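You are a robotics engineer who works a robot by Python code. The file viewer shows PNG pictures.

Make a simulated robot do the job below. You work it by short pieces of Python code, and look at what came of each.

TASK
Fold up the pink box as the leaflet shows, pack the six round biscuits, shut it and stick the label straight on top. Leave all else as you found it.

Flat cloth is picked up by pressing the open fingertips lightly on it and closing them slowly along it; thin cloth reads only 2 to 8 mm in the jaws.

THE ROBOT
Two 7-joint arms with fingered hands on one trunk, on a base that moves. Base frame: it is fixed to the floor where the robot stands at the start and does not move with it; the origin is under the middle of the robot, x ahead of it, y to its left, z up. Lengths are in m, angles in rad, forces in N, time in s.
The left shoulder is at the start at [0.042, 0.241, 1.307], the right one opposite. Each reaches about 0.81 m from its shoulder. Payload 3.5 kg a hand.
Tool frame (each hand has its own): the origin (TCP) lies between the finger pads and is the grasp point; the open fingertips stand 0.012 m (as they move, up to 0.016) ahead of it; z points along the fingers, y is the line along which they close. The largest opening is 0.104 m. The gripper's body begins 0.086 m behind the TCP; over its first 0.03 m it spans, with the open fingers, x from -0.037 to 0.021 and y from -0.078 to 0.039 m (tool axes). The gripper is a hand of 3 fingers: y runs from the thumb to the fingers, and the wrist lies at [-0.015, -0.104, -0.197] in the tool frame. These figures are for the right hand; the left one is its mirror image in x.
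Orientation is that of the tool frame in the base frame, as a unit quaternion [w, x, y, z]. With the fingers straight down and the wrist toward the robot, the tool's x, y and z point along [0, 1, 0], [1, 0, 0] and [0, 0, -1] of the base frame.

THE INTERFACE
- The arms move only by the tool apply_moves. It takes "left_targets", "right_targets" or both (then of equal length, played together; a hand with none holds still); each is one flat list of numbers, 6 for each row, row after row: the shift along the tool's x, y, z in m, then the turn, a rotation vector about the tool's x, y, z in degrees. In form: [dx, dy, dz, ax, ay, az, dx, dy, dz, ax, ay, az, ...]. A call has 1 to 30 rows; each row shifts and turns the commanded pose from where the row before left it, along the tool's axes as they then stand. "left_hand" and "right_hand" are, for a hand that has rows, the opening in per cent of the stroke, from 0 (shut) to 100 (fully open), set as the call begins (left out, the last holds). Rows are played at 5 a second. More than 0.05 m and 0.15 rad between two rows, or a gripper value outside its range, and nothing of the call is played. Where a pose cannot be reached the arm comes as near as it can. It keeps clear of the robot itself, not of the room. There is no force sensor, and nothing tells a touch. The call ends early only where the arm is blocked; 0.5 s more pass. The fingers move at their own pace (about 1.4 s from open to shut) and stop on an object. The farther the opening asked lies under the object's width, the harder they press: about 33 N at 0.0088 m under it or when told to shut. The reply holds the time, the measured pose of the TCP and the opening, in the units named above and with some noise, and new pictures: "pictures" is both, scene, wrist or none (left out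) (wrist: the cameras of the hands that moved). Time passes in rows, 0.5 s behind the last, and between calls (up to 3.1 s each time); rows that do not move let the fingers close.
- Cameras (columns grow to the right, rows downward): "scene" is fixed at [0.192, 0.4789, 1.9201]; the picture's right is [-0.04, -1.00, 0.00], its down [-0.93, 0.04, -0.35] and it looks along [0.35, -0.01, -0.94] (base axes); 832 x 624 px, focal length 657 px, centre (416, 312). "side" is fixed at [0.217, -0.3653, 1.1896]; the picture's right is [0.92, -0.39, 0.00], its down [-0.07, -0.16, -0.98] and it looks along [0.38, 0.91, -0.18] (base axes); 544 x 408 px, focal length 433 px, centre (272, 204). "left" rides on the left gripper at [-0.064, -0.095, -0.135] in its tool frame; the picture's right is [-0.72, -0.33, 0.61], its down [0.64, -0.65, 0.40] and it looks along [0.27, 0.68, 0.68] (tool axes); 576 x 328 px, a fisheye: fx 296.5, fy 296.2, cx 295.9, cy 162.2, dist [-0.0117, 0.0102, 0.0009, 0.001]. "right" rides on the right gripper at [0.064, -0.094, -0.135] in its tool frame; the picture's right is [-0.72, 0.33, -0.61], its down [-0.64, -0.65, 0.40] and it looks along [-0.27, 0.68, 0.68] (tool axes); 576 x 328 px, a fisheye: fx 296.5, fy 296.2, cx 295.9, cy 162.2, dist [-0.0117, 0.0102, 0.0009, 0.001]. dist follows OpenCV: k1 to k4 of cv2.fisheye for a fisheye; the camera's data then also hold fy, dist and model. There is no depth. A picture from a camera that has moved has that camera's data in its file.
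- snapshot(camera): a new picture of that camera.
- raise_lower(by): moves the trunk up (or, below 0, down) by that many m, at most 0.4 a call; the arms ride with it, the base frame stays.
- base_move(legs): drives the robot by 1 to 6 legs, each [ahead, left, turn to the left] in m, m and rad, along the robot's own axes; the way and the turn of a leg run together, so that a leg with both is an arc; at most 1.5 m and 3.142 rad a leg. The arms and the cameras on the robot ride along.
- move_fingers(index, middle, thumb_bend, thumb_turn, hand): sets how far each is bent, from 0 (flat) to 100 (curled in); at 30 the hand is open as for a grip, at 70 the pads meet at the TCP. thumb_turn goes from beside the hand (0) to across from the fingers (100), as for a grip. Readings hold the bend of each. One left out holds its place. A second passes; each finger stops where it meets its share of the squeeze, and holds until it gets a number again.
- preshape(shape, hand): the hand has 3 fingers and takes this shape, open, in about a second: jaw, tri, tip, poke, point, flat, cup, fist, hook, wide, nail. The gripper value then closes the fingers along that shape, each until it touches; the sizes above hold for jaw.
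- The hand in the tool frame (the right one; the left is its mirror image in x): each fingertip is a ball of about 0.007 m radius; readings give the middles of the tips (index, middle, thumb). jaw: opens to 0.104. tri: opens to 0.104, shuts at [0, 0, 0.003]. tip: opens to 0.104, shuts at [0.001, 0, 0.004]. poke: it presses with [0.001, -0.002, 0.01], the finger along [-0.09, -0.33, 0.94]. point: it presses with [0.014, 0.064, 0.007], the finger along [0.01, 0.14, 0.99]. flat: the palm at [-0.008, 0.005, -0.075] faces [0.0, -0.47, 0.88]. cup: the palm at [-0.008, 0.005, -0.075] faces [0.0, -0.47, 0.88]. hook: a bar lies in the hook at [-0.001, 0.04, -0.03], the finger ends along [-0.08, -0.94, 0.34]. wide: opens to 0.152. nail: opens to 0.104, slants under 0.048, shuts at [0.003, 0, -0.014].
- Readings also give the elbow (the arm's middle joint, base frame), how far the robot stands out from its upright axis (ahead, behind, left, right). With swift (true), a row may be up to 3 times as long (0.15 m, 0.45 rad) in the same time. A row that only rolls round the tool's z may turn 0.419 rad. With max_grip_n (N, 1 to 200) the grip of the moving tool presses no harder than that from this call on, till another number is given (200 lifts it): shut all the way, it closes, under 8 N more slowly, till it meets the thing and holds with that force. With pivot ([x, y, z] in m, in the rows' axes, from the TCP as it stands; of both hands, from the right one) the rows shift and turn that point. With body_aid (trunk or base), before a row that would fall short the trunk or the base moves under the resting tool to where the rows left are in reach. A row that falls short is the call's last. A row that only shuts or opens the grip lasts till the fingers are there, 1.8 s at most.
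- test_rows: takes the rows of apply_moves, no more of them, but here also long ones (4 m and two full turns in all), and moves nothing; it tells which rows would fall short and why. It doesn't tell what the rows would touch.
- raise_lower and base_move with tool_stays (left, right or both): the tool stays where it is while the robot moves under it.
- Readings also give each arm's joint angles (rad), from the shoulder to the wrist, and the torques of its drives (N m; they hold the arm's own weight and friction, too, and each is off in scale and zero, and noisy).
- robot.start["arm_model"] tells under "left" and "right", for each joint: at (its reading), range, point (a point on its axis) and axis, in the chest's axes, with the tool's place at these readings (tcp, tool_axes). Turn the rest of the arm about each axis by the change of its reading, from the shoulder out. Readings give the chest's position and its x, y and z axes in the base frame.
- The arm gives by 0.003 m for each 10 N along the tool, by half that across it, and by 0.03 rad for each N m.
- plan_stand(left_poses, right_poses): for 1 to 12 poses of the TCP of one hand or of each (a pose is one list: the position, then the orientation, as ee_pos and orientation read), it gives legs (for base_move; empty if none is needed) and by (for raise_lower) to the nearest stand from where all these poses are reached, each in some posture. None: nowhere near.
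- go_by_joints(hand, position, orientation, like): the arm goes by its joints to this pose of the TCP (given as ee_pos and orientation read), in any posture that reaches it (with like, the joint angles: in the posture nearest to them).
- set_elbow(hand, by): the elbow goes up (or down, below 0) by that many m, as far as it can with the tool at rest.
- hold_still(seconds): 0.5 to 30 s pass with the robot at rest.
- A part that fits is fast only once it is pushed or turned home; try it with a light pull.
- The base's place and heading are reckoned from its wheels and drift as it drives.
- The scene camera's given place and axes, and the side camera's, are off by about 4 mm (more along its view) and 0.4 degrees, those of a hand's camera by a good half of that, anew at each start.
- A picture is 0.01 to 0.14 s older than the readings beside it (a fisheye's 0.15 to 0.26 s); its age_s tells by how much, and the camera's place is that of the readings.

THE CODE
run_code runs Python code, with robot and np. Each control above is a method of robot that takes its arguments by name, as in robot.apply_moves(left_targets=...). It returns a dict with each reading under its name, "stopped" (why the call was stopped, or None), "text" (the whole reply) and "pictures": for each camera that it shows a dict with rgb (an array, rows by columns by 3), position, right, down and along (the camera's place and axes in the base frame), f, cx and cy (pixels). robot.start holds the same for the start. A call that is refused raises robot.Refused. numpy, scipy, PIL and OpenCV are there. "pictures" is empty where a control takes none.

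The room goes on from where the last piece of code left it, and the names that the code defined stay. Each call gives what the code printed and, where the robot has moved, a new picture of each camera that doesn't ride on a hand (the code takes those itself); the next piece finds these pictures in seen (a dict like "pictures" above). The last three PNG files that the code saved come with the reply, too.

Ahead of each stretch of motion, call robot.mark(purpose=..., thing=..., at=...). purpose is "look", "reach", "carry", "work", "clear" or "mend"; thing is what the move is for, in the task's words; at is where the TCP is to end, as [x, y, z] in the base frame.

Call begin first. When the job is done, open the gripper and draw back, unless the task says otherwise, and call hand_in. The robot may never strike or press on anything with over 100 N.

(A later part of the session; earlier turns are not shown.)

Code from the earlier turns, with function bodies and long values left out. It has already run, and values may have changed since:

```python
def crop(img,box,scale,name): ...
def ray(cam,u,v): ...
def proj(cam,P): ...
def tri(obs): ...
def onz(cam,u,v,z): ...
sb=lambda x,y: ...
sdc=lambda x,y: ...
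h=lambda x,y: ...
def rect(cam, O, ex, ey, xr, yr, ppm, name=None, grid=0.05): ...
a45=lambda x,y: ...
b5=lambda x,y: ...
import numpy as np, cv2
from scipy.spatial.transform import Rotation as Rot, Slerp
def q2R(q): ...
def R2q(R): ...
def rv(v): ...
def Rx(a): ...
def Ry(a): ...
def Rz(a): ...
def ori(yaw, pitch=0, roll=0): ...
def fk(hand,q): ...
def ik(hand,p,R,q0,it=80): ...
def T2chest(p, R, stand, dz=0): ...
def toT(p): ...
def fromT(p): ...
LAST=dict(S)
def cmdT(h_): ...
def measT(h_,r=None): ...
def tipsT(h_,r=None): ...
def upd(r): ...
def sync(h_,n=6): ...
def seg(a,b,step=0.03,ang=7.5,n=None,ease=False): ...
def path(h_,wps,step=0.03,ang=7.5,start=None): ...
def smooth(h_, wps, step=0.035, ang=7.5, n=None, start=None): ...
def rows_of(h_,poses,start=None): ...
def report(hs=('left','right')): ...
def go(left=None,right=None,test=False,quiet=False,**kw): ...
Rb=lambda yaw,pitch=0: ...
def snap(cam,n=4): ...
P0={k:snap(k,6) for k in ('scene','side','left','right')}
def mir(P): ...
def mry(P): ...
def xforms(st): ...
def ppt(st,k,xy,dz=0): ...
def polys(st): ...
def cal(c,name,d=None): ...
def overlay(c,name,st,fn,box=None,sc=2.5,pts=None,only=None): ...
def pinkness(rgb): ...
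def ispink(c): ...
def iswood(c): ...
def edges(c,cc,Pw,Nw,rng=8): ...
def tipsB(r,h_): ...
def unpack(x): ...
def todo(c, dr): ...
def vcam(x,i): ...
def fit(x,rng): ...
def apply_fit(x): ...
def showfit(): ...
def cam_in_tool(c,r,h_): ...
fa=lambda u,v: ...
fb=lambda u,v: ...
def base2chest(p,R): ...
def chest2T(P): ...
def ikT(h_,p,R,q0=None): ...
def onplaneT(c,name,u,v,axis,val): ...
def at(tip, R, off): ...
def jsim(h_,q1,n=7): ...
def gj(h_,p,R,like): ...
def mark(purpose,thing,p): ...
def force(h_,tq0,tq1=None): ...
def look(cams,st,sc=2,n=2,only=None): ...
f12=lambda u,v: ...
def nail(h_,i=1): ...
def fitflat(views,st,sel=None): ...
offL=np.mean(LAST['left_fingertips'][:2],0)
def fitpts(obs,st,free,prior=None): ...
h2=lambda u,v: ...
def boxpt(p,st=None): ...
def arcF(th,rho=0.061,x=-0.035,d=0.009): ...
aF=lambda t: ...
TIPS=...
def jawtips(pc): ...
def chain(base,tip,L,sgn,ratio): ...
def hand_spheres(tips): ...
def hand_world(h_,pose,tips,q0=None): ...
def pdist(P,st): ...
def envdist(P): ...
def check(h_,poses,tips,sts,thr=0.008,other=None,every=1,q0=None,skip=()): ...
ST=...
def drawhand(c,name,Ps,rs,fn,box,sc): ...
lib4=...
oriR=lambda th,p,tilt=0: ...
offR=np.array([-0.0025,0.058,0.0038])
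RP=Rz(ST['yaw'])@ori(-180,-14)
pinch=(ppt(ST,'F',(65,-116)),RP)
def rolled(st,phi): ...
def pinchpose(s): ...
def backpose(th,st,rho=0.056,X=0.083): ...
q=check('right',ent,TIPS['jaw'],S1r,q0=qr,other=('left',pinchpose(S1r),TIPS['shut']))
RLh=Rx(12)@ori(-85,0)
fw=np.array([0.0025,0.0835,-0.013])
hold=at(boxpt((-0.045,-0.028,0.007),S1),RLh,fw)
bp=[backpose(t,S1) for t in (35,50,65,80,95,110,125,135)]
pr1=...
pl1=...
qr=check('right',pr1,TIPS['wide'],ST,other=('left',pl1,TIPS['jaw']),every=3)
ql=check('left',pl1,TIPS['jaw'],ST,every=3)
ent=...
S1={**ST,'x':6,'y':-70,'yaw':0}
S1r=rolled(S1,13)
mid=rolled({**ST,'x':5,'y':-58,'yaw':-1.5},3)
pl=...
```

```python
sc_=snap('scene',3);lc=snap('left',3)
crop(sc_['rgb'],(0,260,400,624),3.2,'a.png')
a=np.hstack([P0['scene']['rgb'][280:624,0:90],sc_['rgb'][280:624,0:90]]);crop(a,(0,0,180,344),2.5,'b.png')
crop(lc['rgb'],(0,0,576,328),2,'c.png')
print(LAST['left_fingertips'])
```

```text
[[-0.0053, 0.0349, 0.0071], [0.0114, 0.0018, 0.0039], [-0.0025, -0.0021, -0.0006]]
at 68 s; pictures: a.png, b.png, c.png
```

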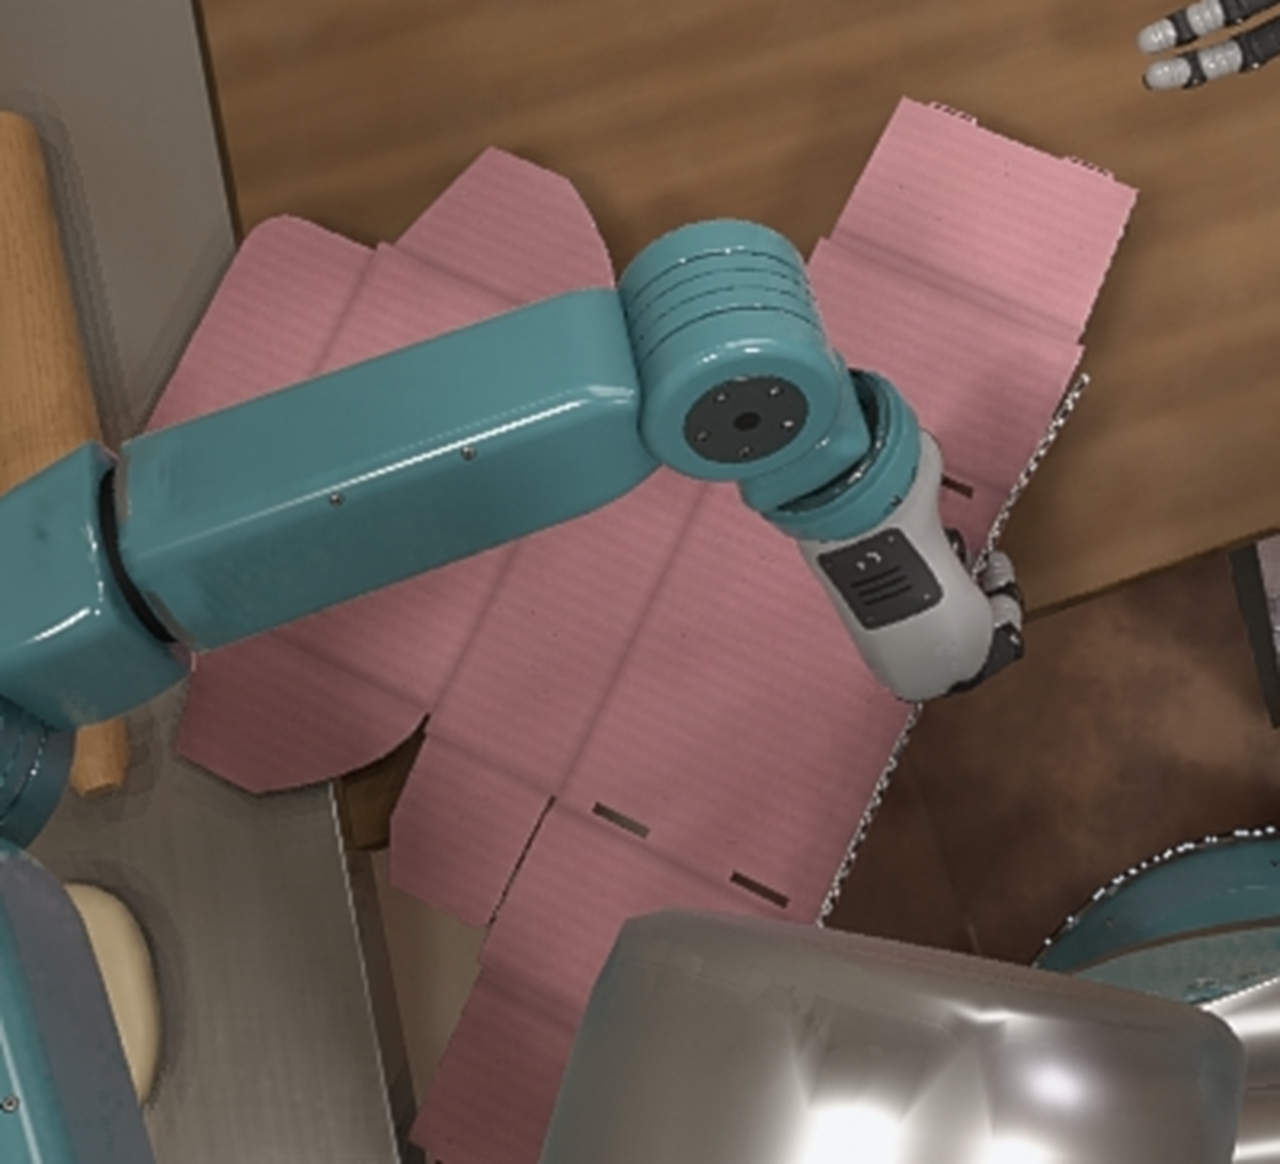

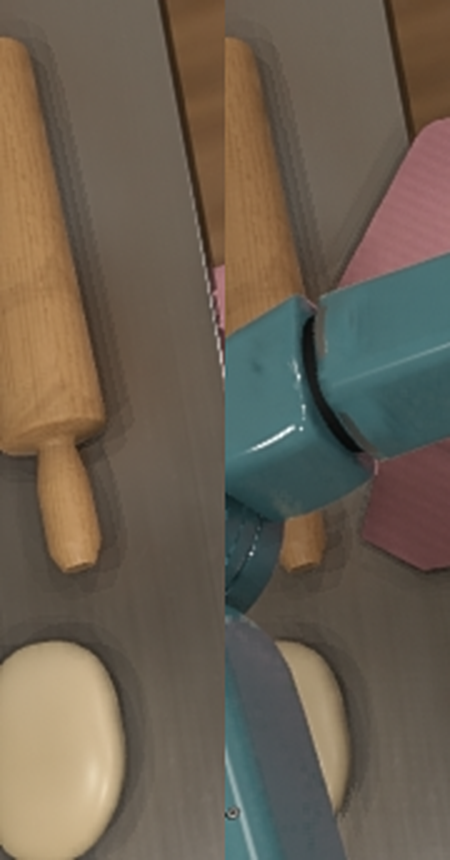

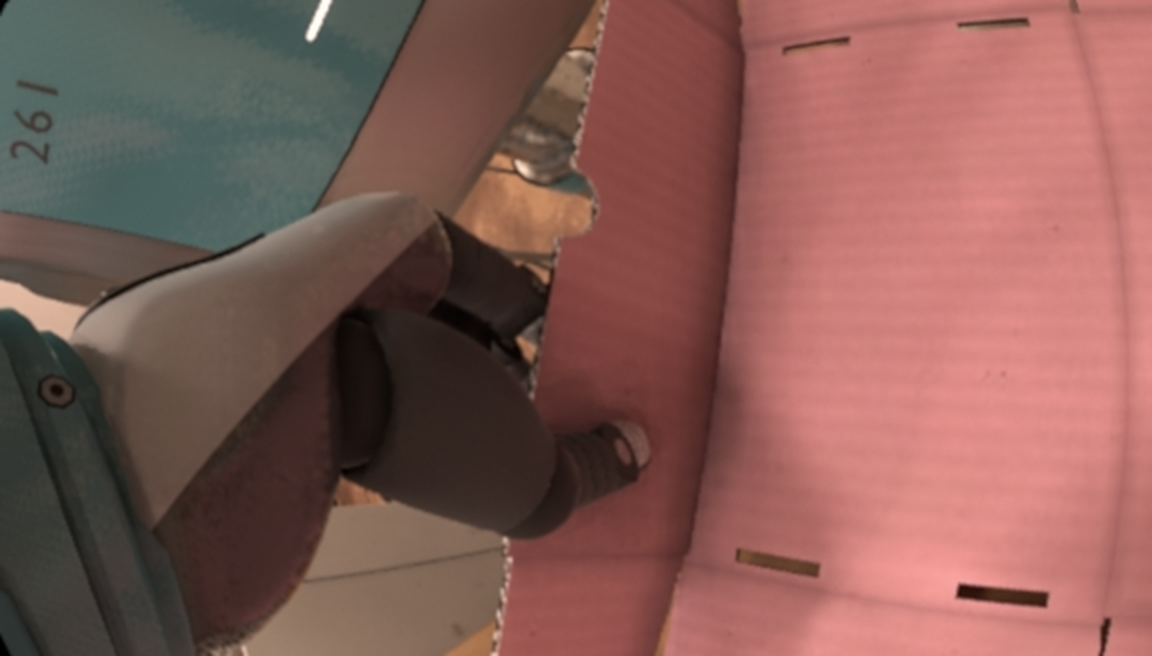

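```python
f32=lambda u,v:(u/3.2-.5,260+v/3.2-.5)
obs=[(sc_,'scene',k,xy,f32(*uv)) for k,xy,uv in [('Ir',(255.6,63.8),(904,97)),('Ir',(255.6,-63.8),(1138,190)),('fr',(156.8,250),(492,147)),('fr',(156.8,203),(568,177)),('L',(93,279),(380,241)),('fl',(-156.8,250),(178,750)),('fl',(-156.8,203),(257,794)),('base',(-97,51),(596,808)),('base',(-97,-51),(788,904)),('eBl',(-165.7,124.7),(391,885)),('Il',(-255.6,63.8),(411,1141))]]
obs+=[(lc,'left',k,xy,h2(*uv)) for k,xy,uv in [('base',(-97,-51),(783,50)),('base',(-97,51),(1029,22)),('base',(97,-51),(737,556)),('base',(97,51),(1048,600)),('F',(-11,-142.7),(578,165)),('F',(11,-142.7),(558,238))]]
SA=fitpts(obs,{**ST,'x':-50,'y':-130,'z':40,'yaw':50},['x','y','z','yaw','tx','ty','F','B','L','Ol','Or','fl'])
for k,P in polys(SA).items(): print(k,(P.min(0)*1000).round(),(P.max(0)*1000).round())
Rb_,tb=xforms(SA)['F'];print('tips in wall frame',((tipsT('left')-tb)@Rb_*1000).round(1))
```

```text
{'x': -40.7, 'y': -141.9, 'z': 36.2, 'yaw': 46.4, 'tx': -4.8, 'ty': -8.6, 'F': 76.9, 'B': 0.3, 'L': 1.0, 'Ol': -1.7, 'Or': 0.4, 'fl': 0.3} res [-0.4  0.3 -0.1  0.4 -0.7  0.   0.5  1.3  0.   0.7 -0.4  0.7  0.4  0.1 -0.9 -0.1 -0.8  0.2 -0.7 -0.  -0.2 -0.6 -0.1  0.6  0.4  0.7 -0.5  0.2 -0.6  0.7 -1.7
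  0.5  1.7 -0.7]
base [-160. -264.   15.] [ 78. -20.  57.]
F [ -58. -278.   27.] [  78. -117.  128.]
B [-212. -167.   10.] [-23.  29.  45.]
L [-305. -111.    2.] [-81. 117.  38.]
T [-341.  -14.    0.] [-183.  150.   29.]
eFr [  78. -132.   60.] [126. -76. 129.]
eBr [-74. -19.  40.] [16. 64. 55.]
fr [-175.   26.   31.] [-72. 143.  44.]
Or [ -23. -117.   45.] [130.  35.  69.]
Rr [ 30. -59.  58.] [132.  38.  70.]
Ir [ 35. -54.  59.] [177.  87.  81.]
eFl [ -96. -326.   20.] [ -58. -264.   96.]
eBl [-242. -210.    1.] [-161. -118.   15.]
fl [-327. -123.   -5.] [-208.  -22.   11.]
Ol [-211. -319.    2.] [ -58. -167.   27.]
Rl [-213. -321.    1.] [-112. -224.   13.]
Il [-258. -371.  -12.] [-116. -230.   12.]
tips in wall frame [[  39.3 -105.7  -20.3]
 [  73.5 -113.6   -7.9]
 [  65.9 -115.     5.1]]
at 68 s; pictures: none, as the robot has not moved
```

```python
Rb_,tb=xforms(SA)['base'];pc,Rc=cmdT('left');GRIP=(Rb_.T@(pc-tb),Rb_.T@Rc)
def handfor(s): 
    R,t=xforms(s)['base'];return (t+R@GRIP[0],R@GRIP[1])
def mixst(a,b,t): return {k:a.get(k,0)*(1-t)+b.get(k,0)*t for k in set(a)|set(b)}
SAf={**SA,'B':0,'L':0,'Ol':0,'Or':0,'fl':0}
S1={**ST,'x':6,'y':-70,'yaw':0}
Sup={**SAf,'z':62,'tx':0,'ty':-9}
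Sen={**rolled(S1,10),'Ol':0};Sen['z']+=18
def stfor(pose,base):
    R=pose[1]@GRIP[1].T;t=pose[0]-R@GRIP[0];e=Rot.from_matrix(R).as_euler('ZXY',degrees=True)
    return {**base,'x':t[0]*1000,'y':t[1]*1000,'z':t[2]*1000,'yaw':e[0],'tx':e[1],'ty':e[2]}
pl=smooth('left',[handfor(Sup),handfor(Sen)],step=0.012,ang=3.5)
sts=[stfor(p,SAf) for p in pl]
print(len(pl))
for s in sts[::2]+[sts[-1]]:
    V=np.vstack(list(polys(s).values()));D=envdist(V);print({k:round(v.min()*1000) for k,v in D.items() if v.min()<0.03},round(s['yaw']))
pr_=seg(cmdT('right'),ent[1],n=5);pr_+= [pr_[-1]]*(len(pl)-5)
tl=np.array(LAST['left_fingertips'])*[-1,1,1]
check('right',pr_,TIPS['jaw'],sts,thr=0.015,every=2,other=('left',pl,tl))
check('left',pl,tl,sts,every=6)
check('right',ent,TIPS['jaw'],Sen,thr=0.015,other=('left',pl[-1],tl));
```

```text
15
{'table': 13, 'pin': 0, 'torso': 9} 46
{'table': 21, 'pin': 0, 'torso': 22} 42
{'table': 20, 'pin': 21} 35
{'table': 20} 28
{'table': 18} 21
{'table': 14} 14
{'table': 8} 7
{'table': 4} 0
{'table': 4} 0
0   
2   
4   
6   
8   
10   
12   
14  [0.7, 0.6, -0.5, 1.3, 1.7, -1.3, 1.6] 
0   F/thumb3 -4
6   F/thumb3 -4
12   F/thumb3 -4
14  [1.5, 0.2, -1.7, 1.8, 1.8, -1.6, -2.4] F/thumb3 -4
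0   
1   
2   
3   
4   Ir/flange 14, table/index1 12
5  [0.6, 0.3, -0.4, 1.0, 1.8, -1.3, 1.3] eBr/thumb1 15, Ir/flange 4, table/index1 9
at 68 s; pictures: none, as the robot has not moved
```

```python
W0={**SAf,'x':SA['x']+13,'y':SA['y']+9,'z':46,'tx':-4,'ty':-8}
W1={**SAf,'x':SA['x']+20,'y':SA['y']+22,'z':60,'tx':-1,'ty':-8.5,'yaw':39}
pl=smooth('left',[handfor(W0),handfor(W1),handfor(Sen)],step=0.012,ang=3.5)
sts=[stfor(p,SAf) for p in pl]
for s in sts[:6]:
    V=np.vstack(list(polys(s).values()));D=envdist(V);print({k:round(v.min()*1000) for k,v in D.items() if v.min()<0.03},round(s['yaw']))
ent=[at((X,0.056,Z),oriR(4,p),offR) for X,Z,p in ((0.2,0.06,95),(0.185,0.04,96),(0.16,0.03,99),(0.135,0.027,103),(0.11,0.026,107),(0.087,0.026,111))]
pr_=seg(cmdT('right'),ent[1],n=5)
mark('mend','pink box blank',pl[-1][0])
r=go(left=pl,right=pr_)
PV=look(['side','right','left'],Sen)
```

```text
{'table': 4, 'pin': 0, 'torso': 6} 46
{'table': 14, 'pin': 3, 'torso': 9} 45
{'table': 19, 'pin': 17, 'torso': 20} 42
{'table': 21, 'pin': 28} 38
{'table': 21} 35
{'table': 19} 31
left tcp [  66.8 -149.   100.8] err [ 4.2  0.3 -0.6] rot [-0.5 -0.5  0.8] w 0.021 jaw [47.0, 73.0, 76.0, 99.0]
   tips [[45.3, -172.4, 84.3], [75.9, -154.5, 101.4], [58.3, -147.2, 99.5]] q [1.51, 0.19, -1.69, 1.76, 1.79, -1.57, -2.42] elb [-203.0, -129.0, 354.0]
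right tcp [194.8  53.6  97.2] err [-0.  -0.9 -0.1] rot [ 0.1 -0.   0. ] w 0.1045 wide [32.0, 30.0, 30.0, 97.0]
   tips [[185.8, 64.2, 40.5], [184.2, 46.4, 39.4], [198.7, 50.1, 155.8]] q [0.88, 0.66, -0.95, 1.16, 2.05, -1.16, 1.57] elb [472.0, -232.0, 232.0]
at 71 s; pictures: scene, side, a.png, b.png, c.png
```

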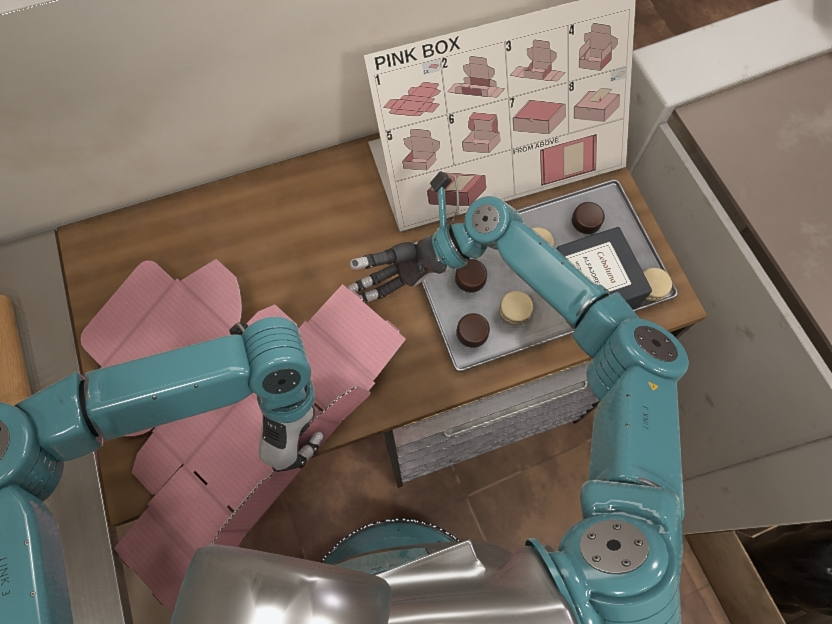

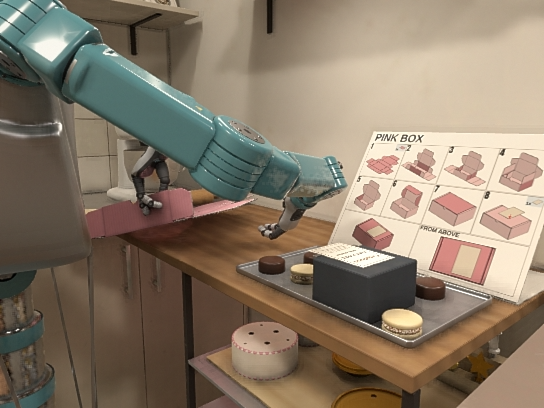

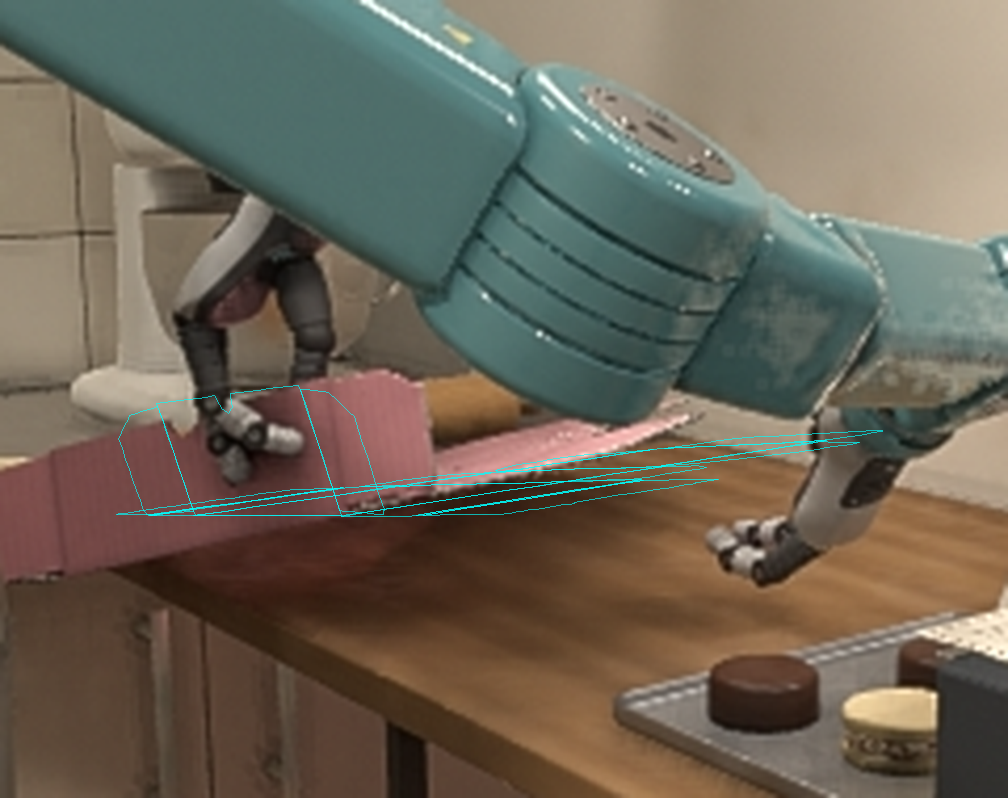

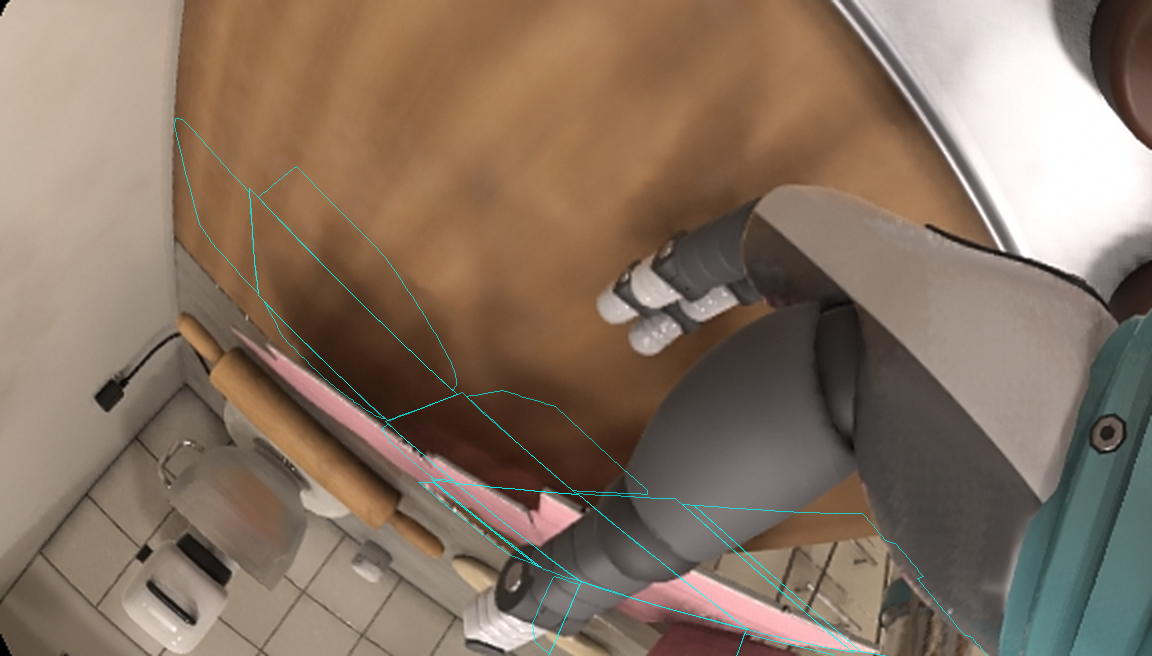

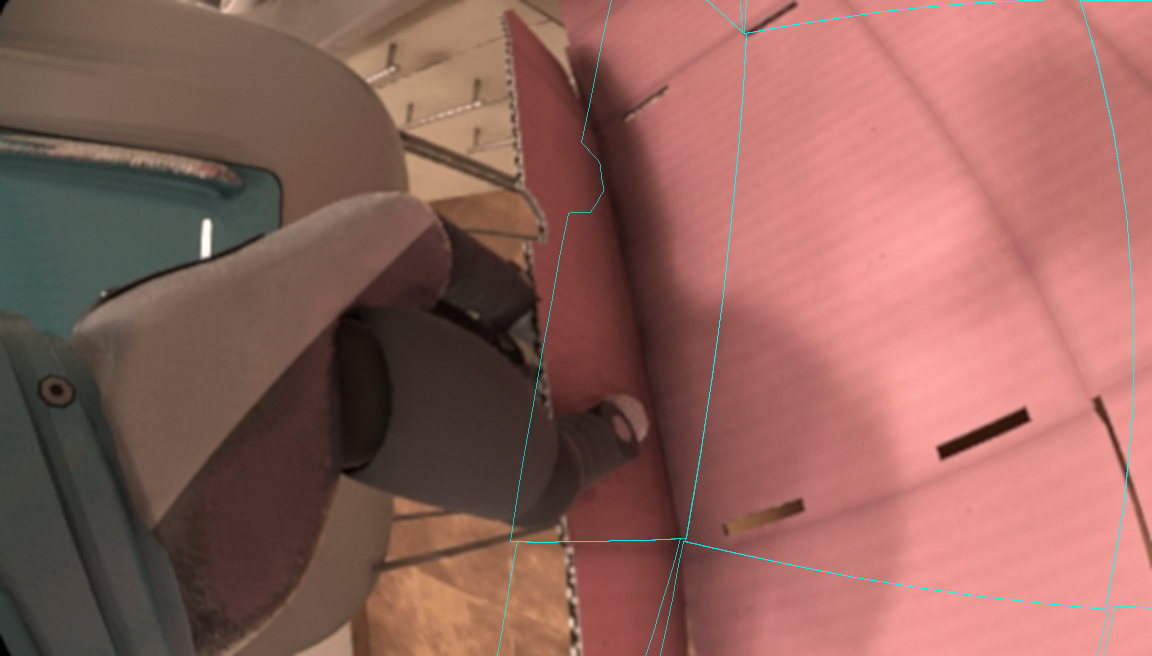

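```python
sc_=snap('scene',3);lc=PV['left']
crop(sc_['rgb'],(40,240,440,624),3.2,'a.png')
print(LAST['left_fingertips'],LAST['left_joint torques'])
```

```text
[[-0.0011, 0.0353, 0.0057], [0.0102, -0.0022, 0.0022], [-0.0072, 0.0046, -0.0016]] [11.53, 2.45, 3.27, 0.76, -0.36, -2.26, -0.04]
at 71 s; pictures: a.png
```

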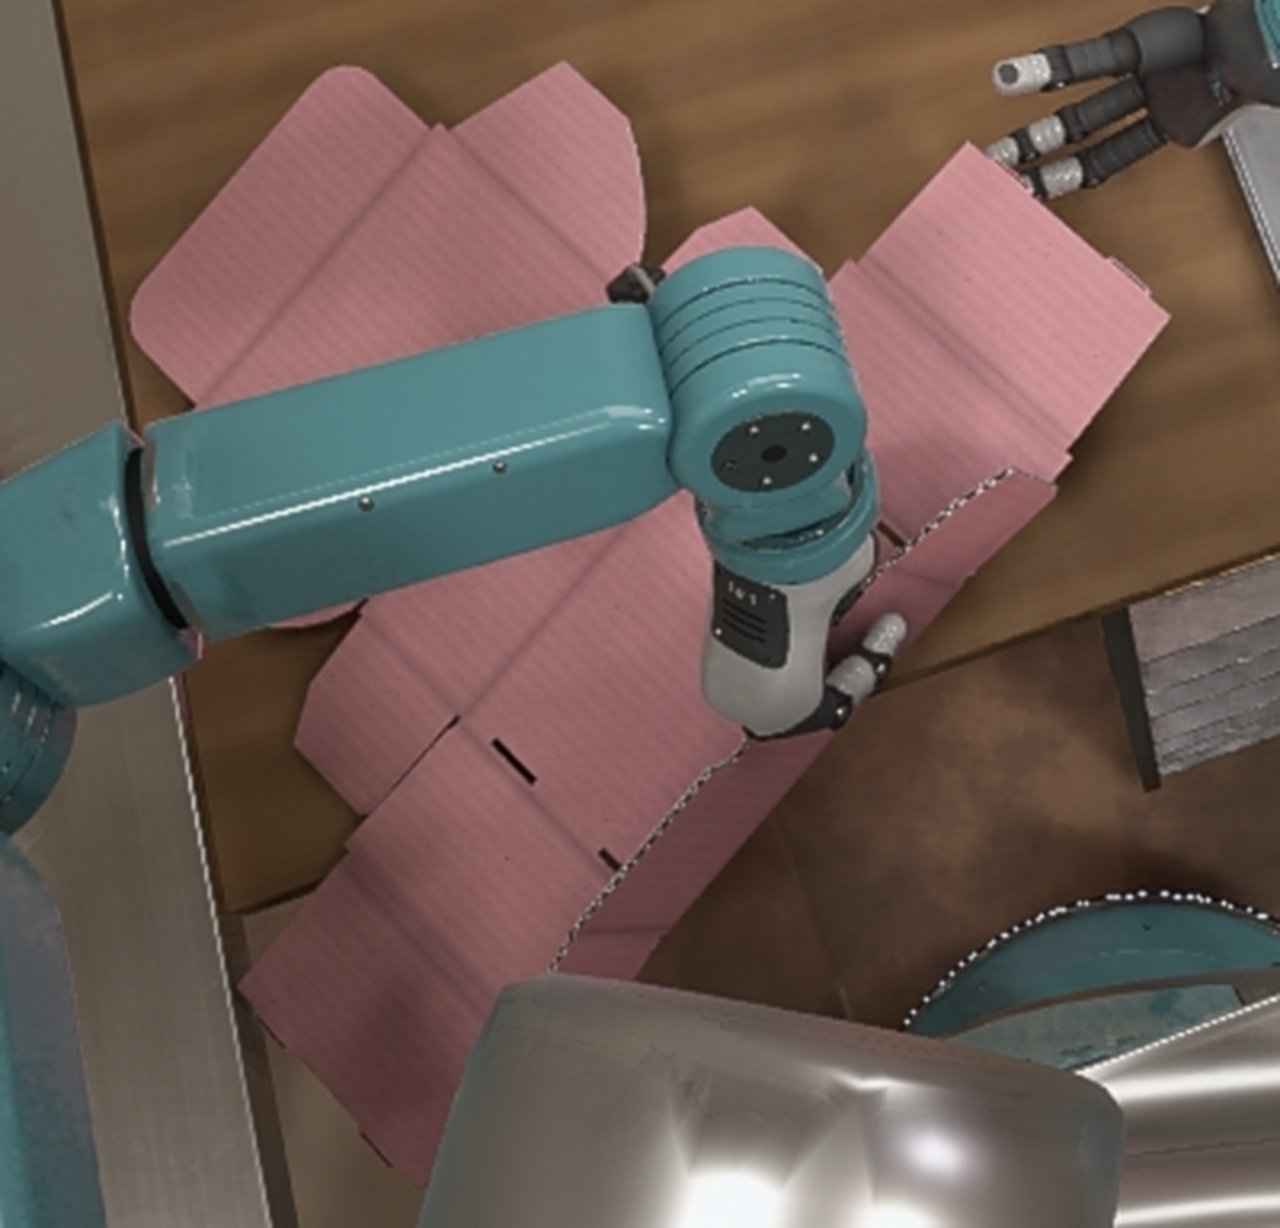

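```python
f32=lambda u,v:(40+u/3.2-.5,240+v/3.2-.5)
obs=[(sc_,'scene',k,xy,f32(*uv)) for k,xy,uv in [('Ir',(255.6,63.8),(968,142)),('Ir',(255.6,-63.8),(1170,317)),('fr',(156.8,250),(564,60)),('fr',(156.8,203),(630,122)),('L',(93,279),(440,124)),('base',(-97,51),(496,741)),('eBl',(-165.7,124.7),(294,742)),('eBr',(165.7,124.7),(750,206)),('Il',(-255.6,63.8),(239,988)),('Ol',(-177.7,70.8),(344,847)),('eFr',(165.7,-124.7),(1010,468))]]
obs+=[(lc,'left',k,xy,h2(*uv)) for k,xy,uv in [('base',(-97,-51),(624,118)),('base',(-97,51),(797,3)),('base',(97,-51),(724,530)),('base',(97,51),(1028,414)),('F',(-11,-142.7),(521,186)),('F',(11,-142.7),(528,243))]]
SA2=fitpts(obs,{**SAf,'x':-30,'y':-130,'z':40,'yaw':30,'ty':-15},['x','y','z','yaw','tx','ty','F','B','L','Ol','Or','Rl','eBl'])
for k,P in polys(SA2).items(): print(k,(P.min(0)*1000).round(),(P.max(0)*1000).round())
print(ppt(SA2,'Il',(-255.6,63.8)),ppt(SA2,'Ol',(-177.7,70.8)))
Rb_,tb=xforms(SA2)['F'];print('tips in wall frame',((tipsT('left')-tb)@Rb_*1000).round(1))
```

```text
{'x': -10.8, 'y': -124.1, 'z': 39.4, 'yaw': 27.4, 'tx': -1.8, 'ty': -14.6, 'F': 100.9, 'B': 16.4, 'L': -18.1, 'Ol': 6.9, 'Or': 4.0, 'Rl': -4.5, 'eBl': -7.5} res [ 0.3 -0.1 -0.3  0.1  0.5 -0.3 -0.6 -1.2  0.4 -0.4  0.3 -1.  -0.4 -0.6  0.8  0.3 -0.4 -2.   0.2 -1.9  0.8 -0.8 -2.2  2.2 -1.6  1.4  0.5 -0.8 -0.4 -2.6  0.2
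  1.2 -0.2 -1.3]
base [-130. -232.   12.] [109. -16.  67.]
F [ -88. -232.   16.] [ 108. -135.  136.]
B [-166. -108.   12.] [43. 44. 80.]
L [-221.  -44.   23.] [ -1. 161.  78.]
T [-240.   80.   22.] [-66. 212.  69.]
eFr [  85. -140.   70.] [ 164. -113.  142.]
eBr [  7. -14.  63.] [96. 58. 92.]
fr [-59.  43.  71.] [ 27. 164.  91.]
Or [  44. -141.   63.] [172.  19.  91.]
Rr [ 109. -104.   87.] [176.  18.  94.]
Ir [ 115. -101.   89.] [234.  47. 116.]
eFl [-135. -267.    5.] [ -66. -226.   83.]
eBl [-211. -130.  -11.] [-131.  -49.   29.]
fl [-263.  -45.    9.] [-161.   71.   31.]
Ol [-197. -268.    1.] [ -65. -107.   16.]
Rl [-201. -268.    0.] [-134. -146.    6.]
Il [-261. -297.  -15.] [-140. -149.    4.]
[-0.2612 -0.1839 -0.0149] [-0.1971 -0.1422  0.0013]
tips in wall frame [[  37.4 -103.8   -6.5]
 [  76.  -111.5   -6.8]
 [  63.8 -115.9    7.2]]
at 71 s; pictures: none, as the robot has not moved
```

```python
pc,Rc=cmdT('left')
pl=smooth('left',[(pc+[0.022,0.002,-0.004],Rz(6)@Rc),(pc+[0.045,0.014,-0.022],Rz(9)@Rc)],n=7)
pr_=seg(cmdT('right'),at((0.2,0.115,0.05),oriR(4,92),offR),n=4)
mark('mend','pink box blank',pl[-1][0])
r=go(left=pl,right=pr_)
print(LAST['left_fingertips'],LAST['left_joint torques'])
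sc_=snap('scene',3);lc=snap('left',2)
crop(sc_['rgb'],(40,220,460,624),3,'a.png');crop(lc['rgb'],(0,0,576,328),2,'b.png')
```

```text
left tcp [ 108.6 -134.1   78.1] err [ 1.   1.1 -1.3] rot [0.  0.2 0.1] w 0.0203 jaw [47.0, 72.0, 78.0, 100.0]
   tips [[88.8, -158.8, 60.8], [117.9, -140.5, 77.8], [97.7, -134.6, 78.0]] q [1.46, 0.05, -1.69, 1.57, 1.76, -1.53, -2.34] elb [-163.0, -127.0, 338.0]
right tcp [204.1 112.2 107.9] err [-1.7 -1.2  0. ] rot [-0.  0. -0.] w 0.1045 wide [32.0, 30.0, 30.0, 97.0]
   tips [[199.0, 122.7, 50.7], [197.4, 105.0, 49.6], [204.0, 108.7, 166.6]] q [1.07, 0.49, -0.97, 0.77, 2.0, -1.31, 1.49] elb [429.0, -185.0, 261.0]
[[-0.0034, 0.0354, 0.0062], [0.0111, 0.0, 0.0024], [-0.0081, 0.0063, -0.0035]] [12.35, -0.32, 6.05, 0.94, 0.16, 0.1, 0.02]
at 73 s; pictures: scene, side, a.png, b.png
```

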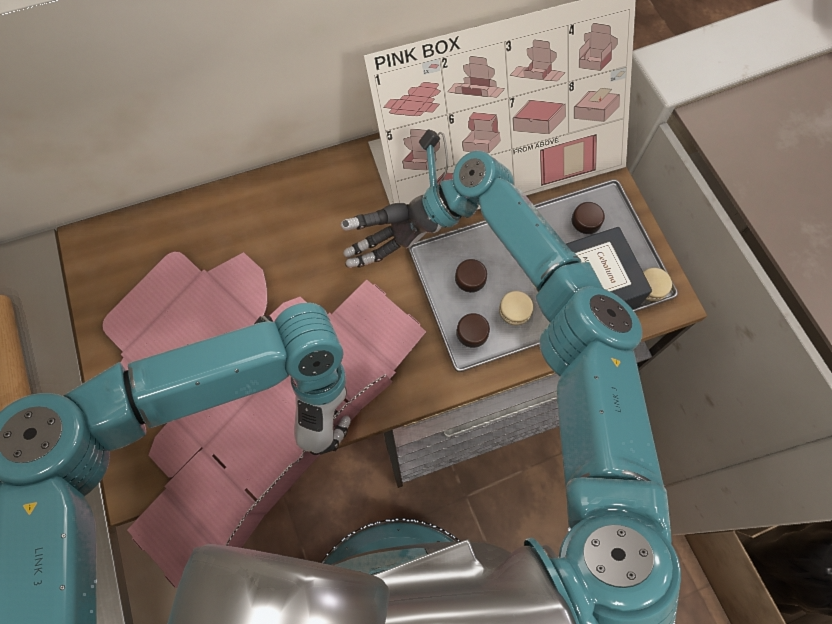

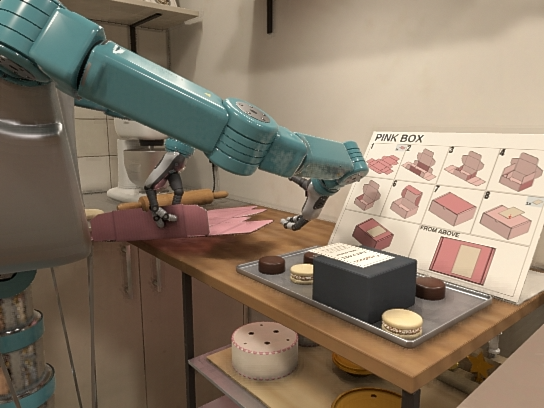

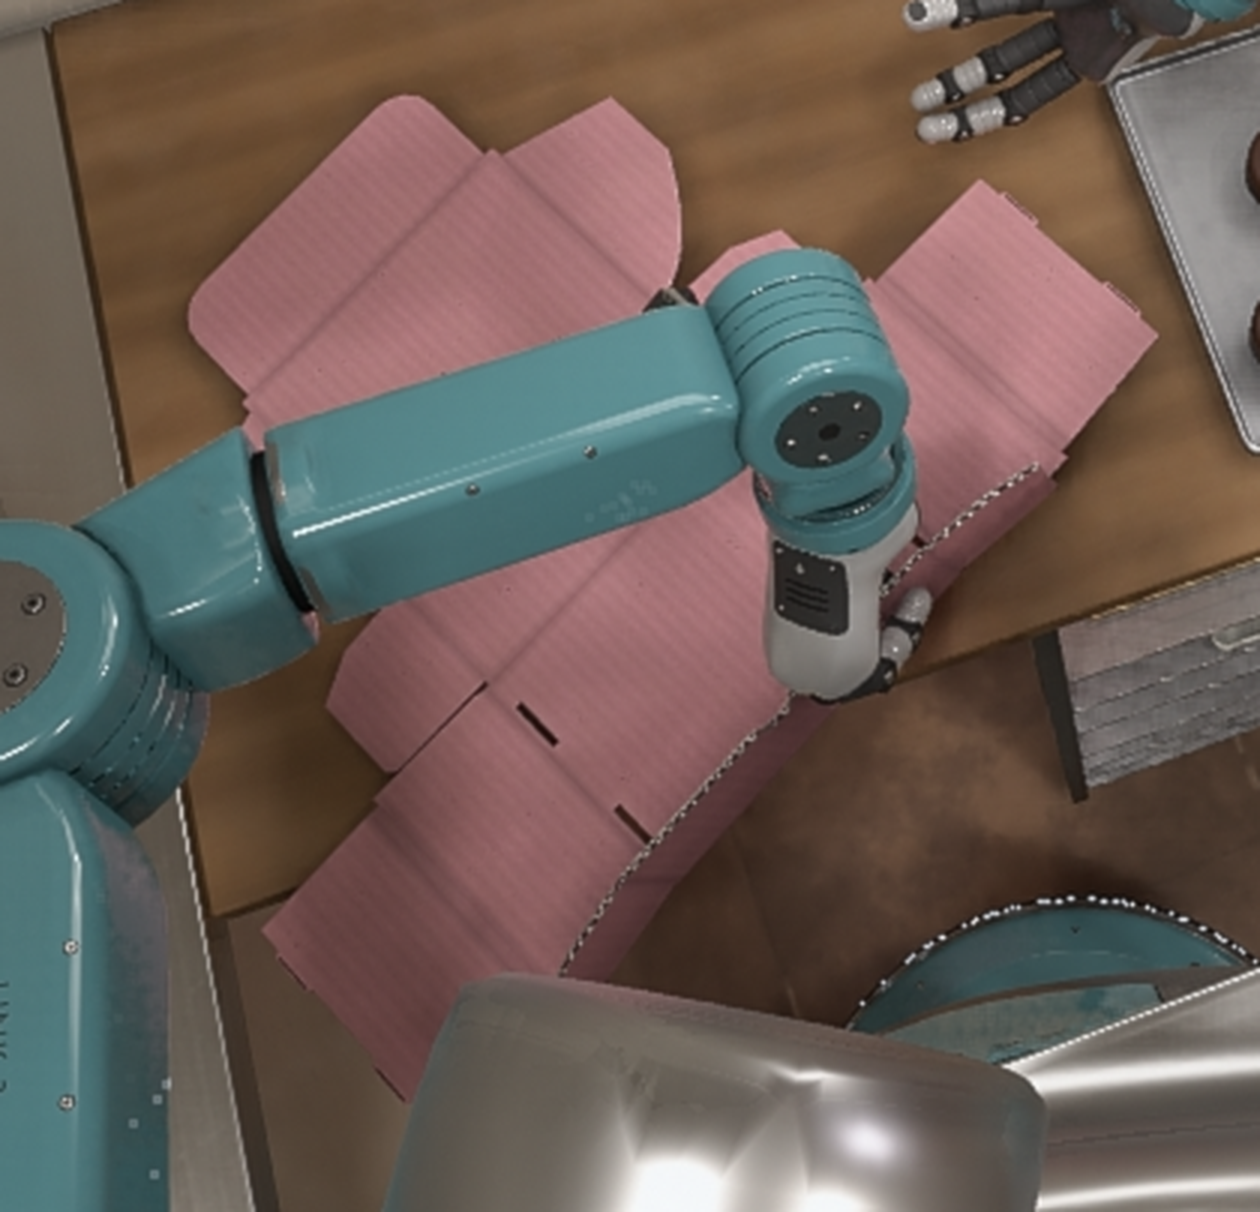

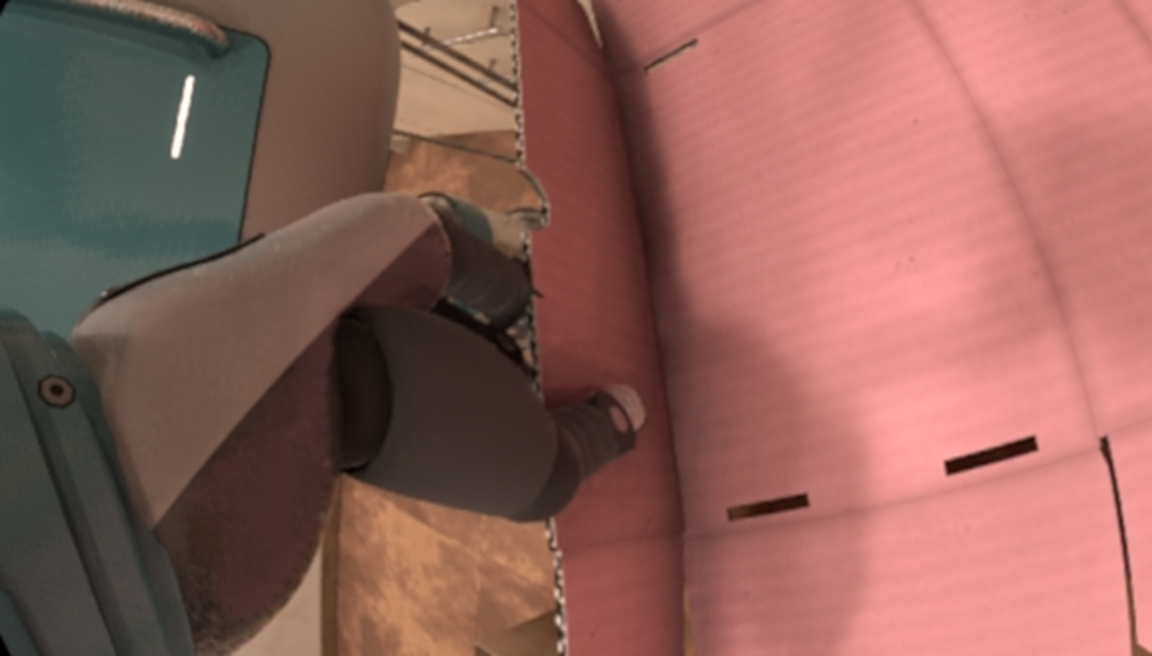

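```python
f3=lambda u,v:(40+u/3-.5,220+v/3-.5)
obs=[(sc_,'scene',k,xy,f3(*uv)) for k,xy,uv in [('Ir',(255.6,63.8),(981,179)),('Ir',(255.6,-63.8),(1159,335)),('fr',(156.8,250),(611,96)),('fr',(156.8,203),(669,150)),('L',(93,279),(492,150)),('L',(-93,279),(243,404)),('base',(-97,51),(520,706)),('eBl',(-165.7,124.7),(327,706)),('eBr',(165.7,124.7),(781,230)),('Il',(-255.6,63.8),(262,931)),('Ol',(-177.7,70.8),(374,802)),('eFr',(165.7,-124.7),(1035,467))]]
obs+=[(lc,'left',k,xy,h2(*uv)) for k,xy,uv in [('base',(-97,-51),(646,70)),('base',(97,-51),(728,514)),('base',(97,51),(1036,443)),('F',(-11,-142.7),(522,165)),('F',(11,-142.7),(528,227))]]
SA3=fitpts(obs,{**SAf,'x':30,'y':-110,'z':25,'yaw':28,'ty':-9,'F':90},['x','y','z','yaw','tx','ty','F','B','Ol','Or'])
Rb_,tb=xforms(SA3)['base'];pc,Rc=cmdT('left');GRIP=(Rb_.T@(pc-tb),Rb_.T@Rc)
print(ppt(SA3,'Il',(-255.6,63.8)),ppt(SA3,'eFl',(-165.7,-76)),ppt(SA3,'T',(-80,346)))
W1={**SA3,'x':30,'y':-85,'yaw':20}
W2={**SA3,'x':14,'y':-70,'yaw':0,'tx':0}
pl=smooth('left',[handfor(W1),handfor(W2)],step=0.012,ang=3)
sts=[stfor(p,SA3) for p in pl];tl=np.array(LAST['left_fingertips'])*[-1,1,1]
print([round(min(P[:,0].min() for P in polys(s).values())*1000) for s in sts])
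check('left',pl,tl,sts,every=6);check('right',[cmdT('right')]*len(pl),TIPS['jaw'],sts,every=2,thr=0.015);
```

```text
{'x': 19.3, 'y': -108.4, 'z': 21.8, 'yaw': 27.3, 'tx': -0.5, 'ty': -9.0, 'F': 94.2, 'B': 0.2, 'Ol': 4.4, 'Or': 0.2} res [-0.6  0.1 -0.3  0.5 -0.3  0.4 -0.1  0.4 -0.1 -0.3  0.1 -0.5 -0.6 -0.4  0.3  0.2 -0.2  0.4  0.2 -0.5 -0.3 -1.1 -0.9 -1.3 -0.1  0.4 -0.5 -0.4 -0.5 -0.3  0.5
  0.8 -0.7  0. ]
[-0.2354 -0.1684 -0.007 ] [-0.0916 -0.2517  0.003 ] [-0.2097  0.1626  0.0072]
[-233, -231, -230, -230, -230, -231, -233, -235, -239, -243]
0   F/thumb3 -2
6   F/thumb3 -2
9  [1.5, 0.1, -1.7, 1.6, 1.7, -1.6, -2.8] F/thumb3 -2
0   
2   
4   
6   
8   
9  [1.0, 0.4, -0.7, 0.8, 1.7, -1.4, 1.5]
at 73 s; pictures: none, as the robot has not moved
```

```python
mark('mend','pink box blank',pl[-1][0])
r=go(left=pl)
print(LAST['left_fingertips'],LAST['left_joint torques'])
PV=look(['scene','right'],sts[-1])
```

```text
left tcp [  79.  -134.5   78.3] err [-1.1  0.4 -0.6] rot [ 0.   0.1 -0. ] w 0.0206 jaw [47.0, 72.0, 78.0, 100.0]
   tips [[50.1, -147.2, 60.9], [84.4, -144.5, 78.0], [69.2, -130.0, 78.2]] q [1.49, 0.08, -1.74, 1.62, 1.71, -1.63, -2.76] elb [-172.0, -127.0, 349.0]
[[-0.0034, 0.0354, 0.0062], [0.0111, 0.0, 0.0024], [-0.0081, 0.0063, -0.0035]] [12.39, -0.9, 6.02, 0.16, 0.23, -0.29, -0.04]
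at 75 s; pictures: scene, side, a.png, b.png
```

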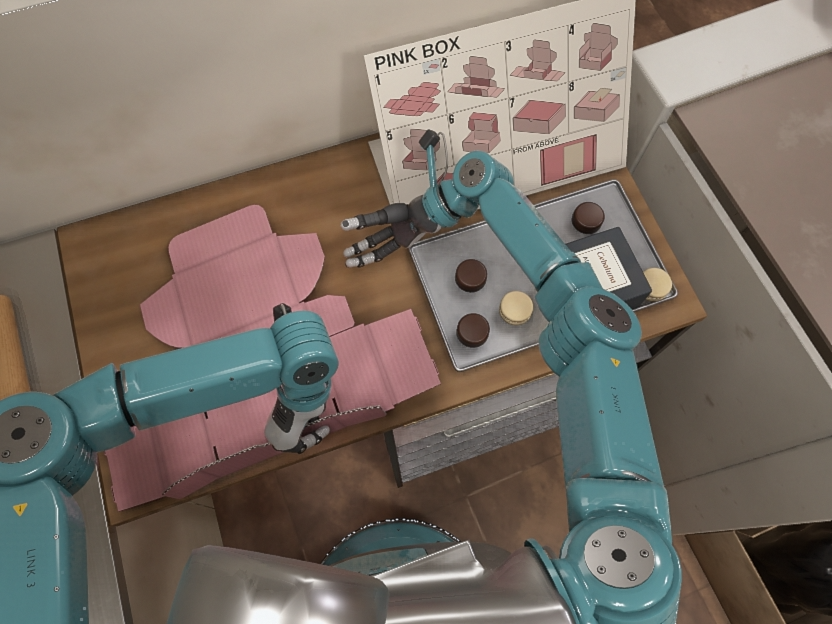

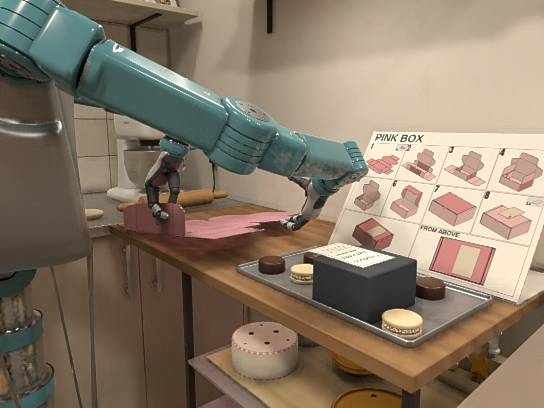

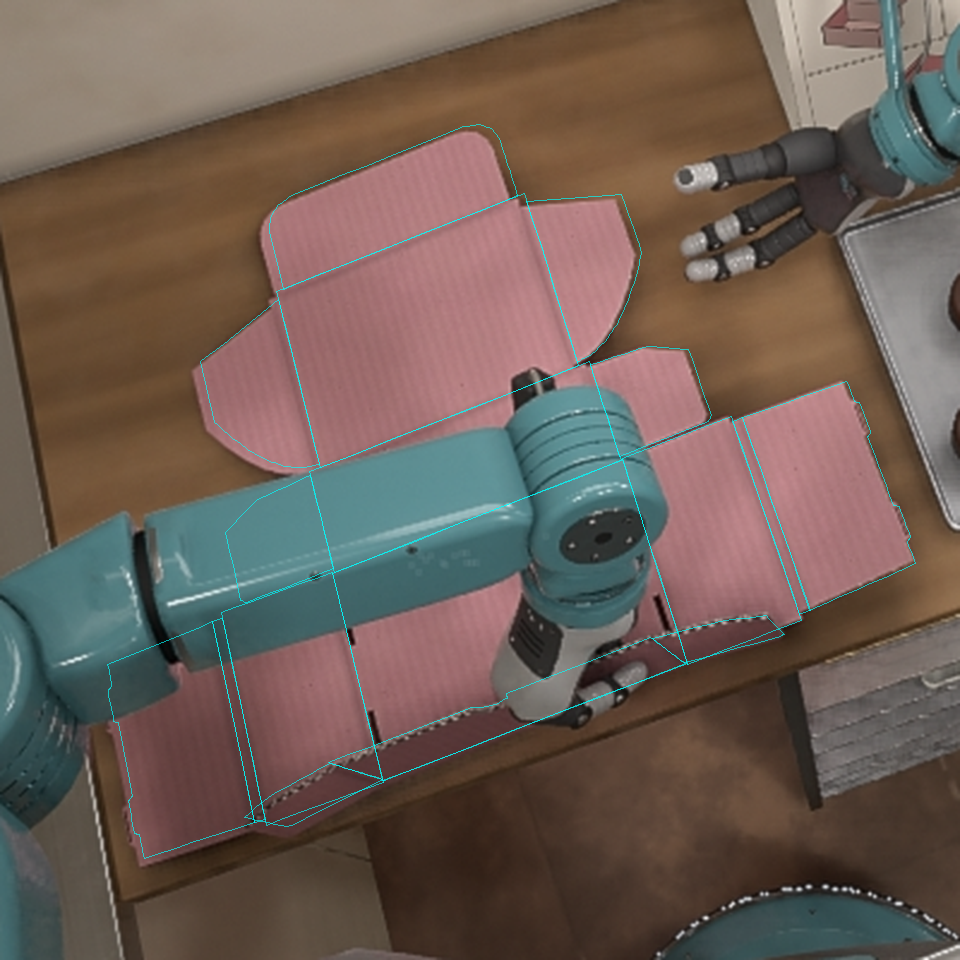

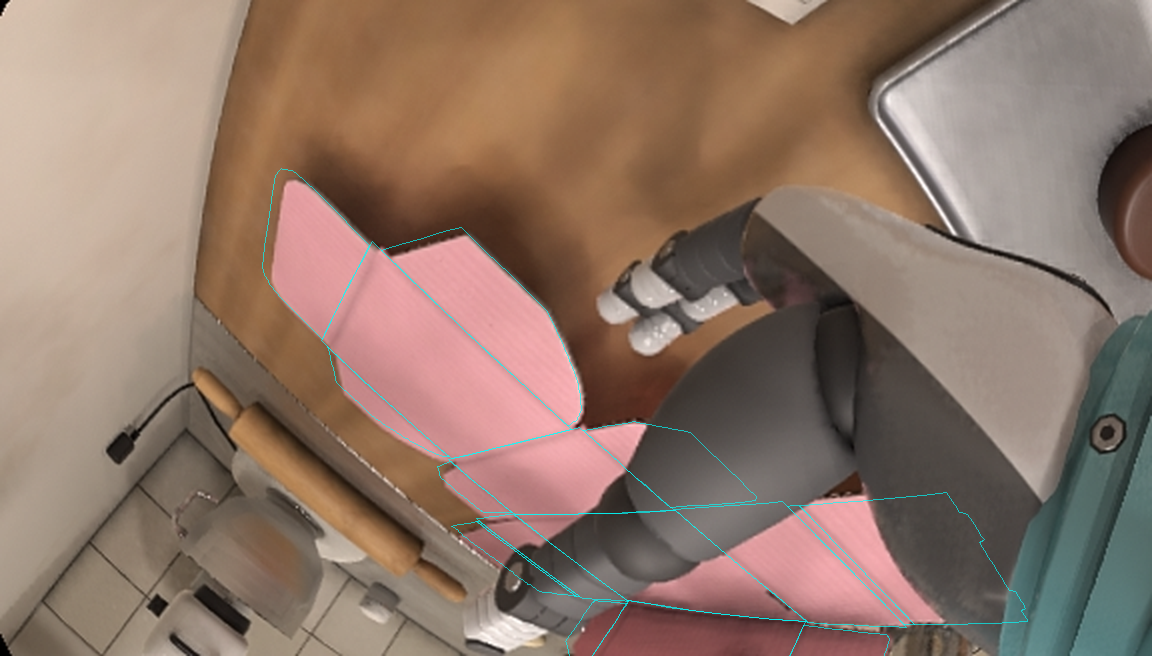

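```python
Sen={**W2,'x':12,'y':-71.5,'yaw':0.5,'ty':-12.5,'z':33,'Ol':7}
pl=seg(cmdT('left'),handfor({**W2,'ty':-12.5,'z':33,'x':12}),n=4)
ent=[at((X+0.011,0.056,Z),oriR(4,p),offR) for X,Z,p in ((0.185,0.04,96),(0.16,0.03,99),(0.135,0.026,103),(0.11,0.025,107),(0.08,0.025,111))]
pr_=smooth('right',ent,step=0.018,ang=4)
check('right',pr_,TIPS['jaw'],Sen,thr=0.012,other=('left',pl[-1],tl))
mark('reach','pink box back wall',pr_[-1][0])
r=go(left=pl,right=pr_)
PV=look(['side','right'],Sen)
```

```text
0   
1   
2   
3   
4   
5   
6   table/index1 11
7   table/index1 9
8  [0.7, 0.2, -0.4, 0.9, 1.8, -1.4, 1.4] Ir/flange 10, table/index1 7
left tcp [  75.6 -134.4   91.8] err [ 1.1  0.5 -2.2] rot [ 0.2  0.1 -0.2] w 0.0206 jaw [47.0, 72.0, 78.0, 100.0]
   tips [[47.8, -147.0, 72.6], [81.0, -144.4, 91.8], [65.8, -129.8, 91.1]] q [1.51, 0.15, -1.7, 1.7, 1.71, -1.61, -2.76] elb [-191.0, -126.0, 350.0]
right tcp [113.5  54.   80.5] err [-1.8 -0.8  2.7] rot [ 0.1 -0.1  0.2] w 0.1045 wide [32.0, 32.0, 30.0, 97.0]
   tips [[90.0, 64.1, 28.1], [88.6, 46.9, 29.2], [132.5, 50.8, 136.1]] q [0.8, 0.4, -0.87, 0.91, 2.18, -1.17, 1.33] elb [404.0, -218.0, 195.0]
at 78 s; pictures: scene, side, a.png, b.png
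```

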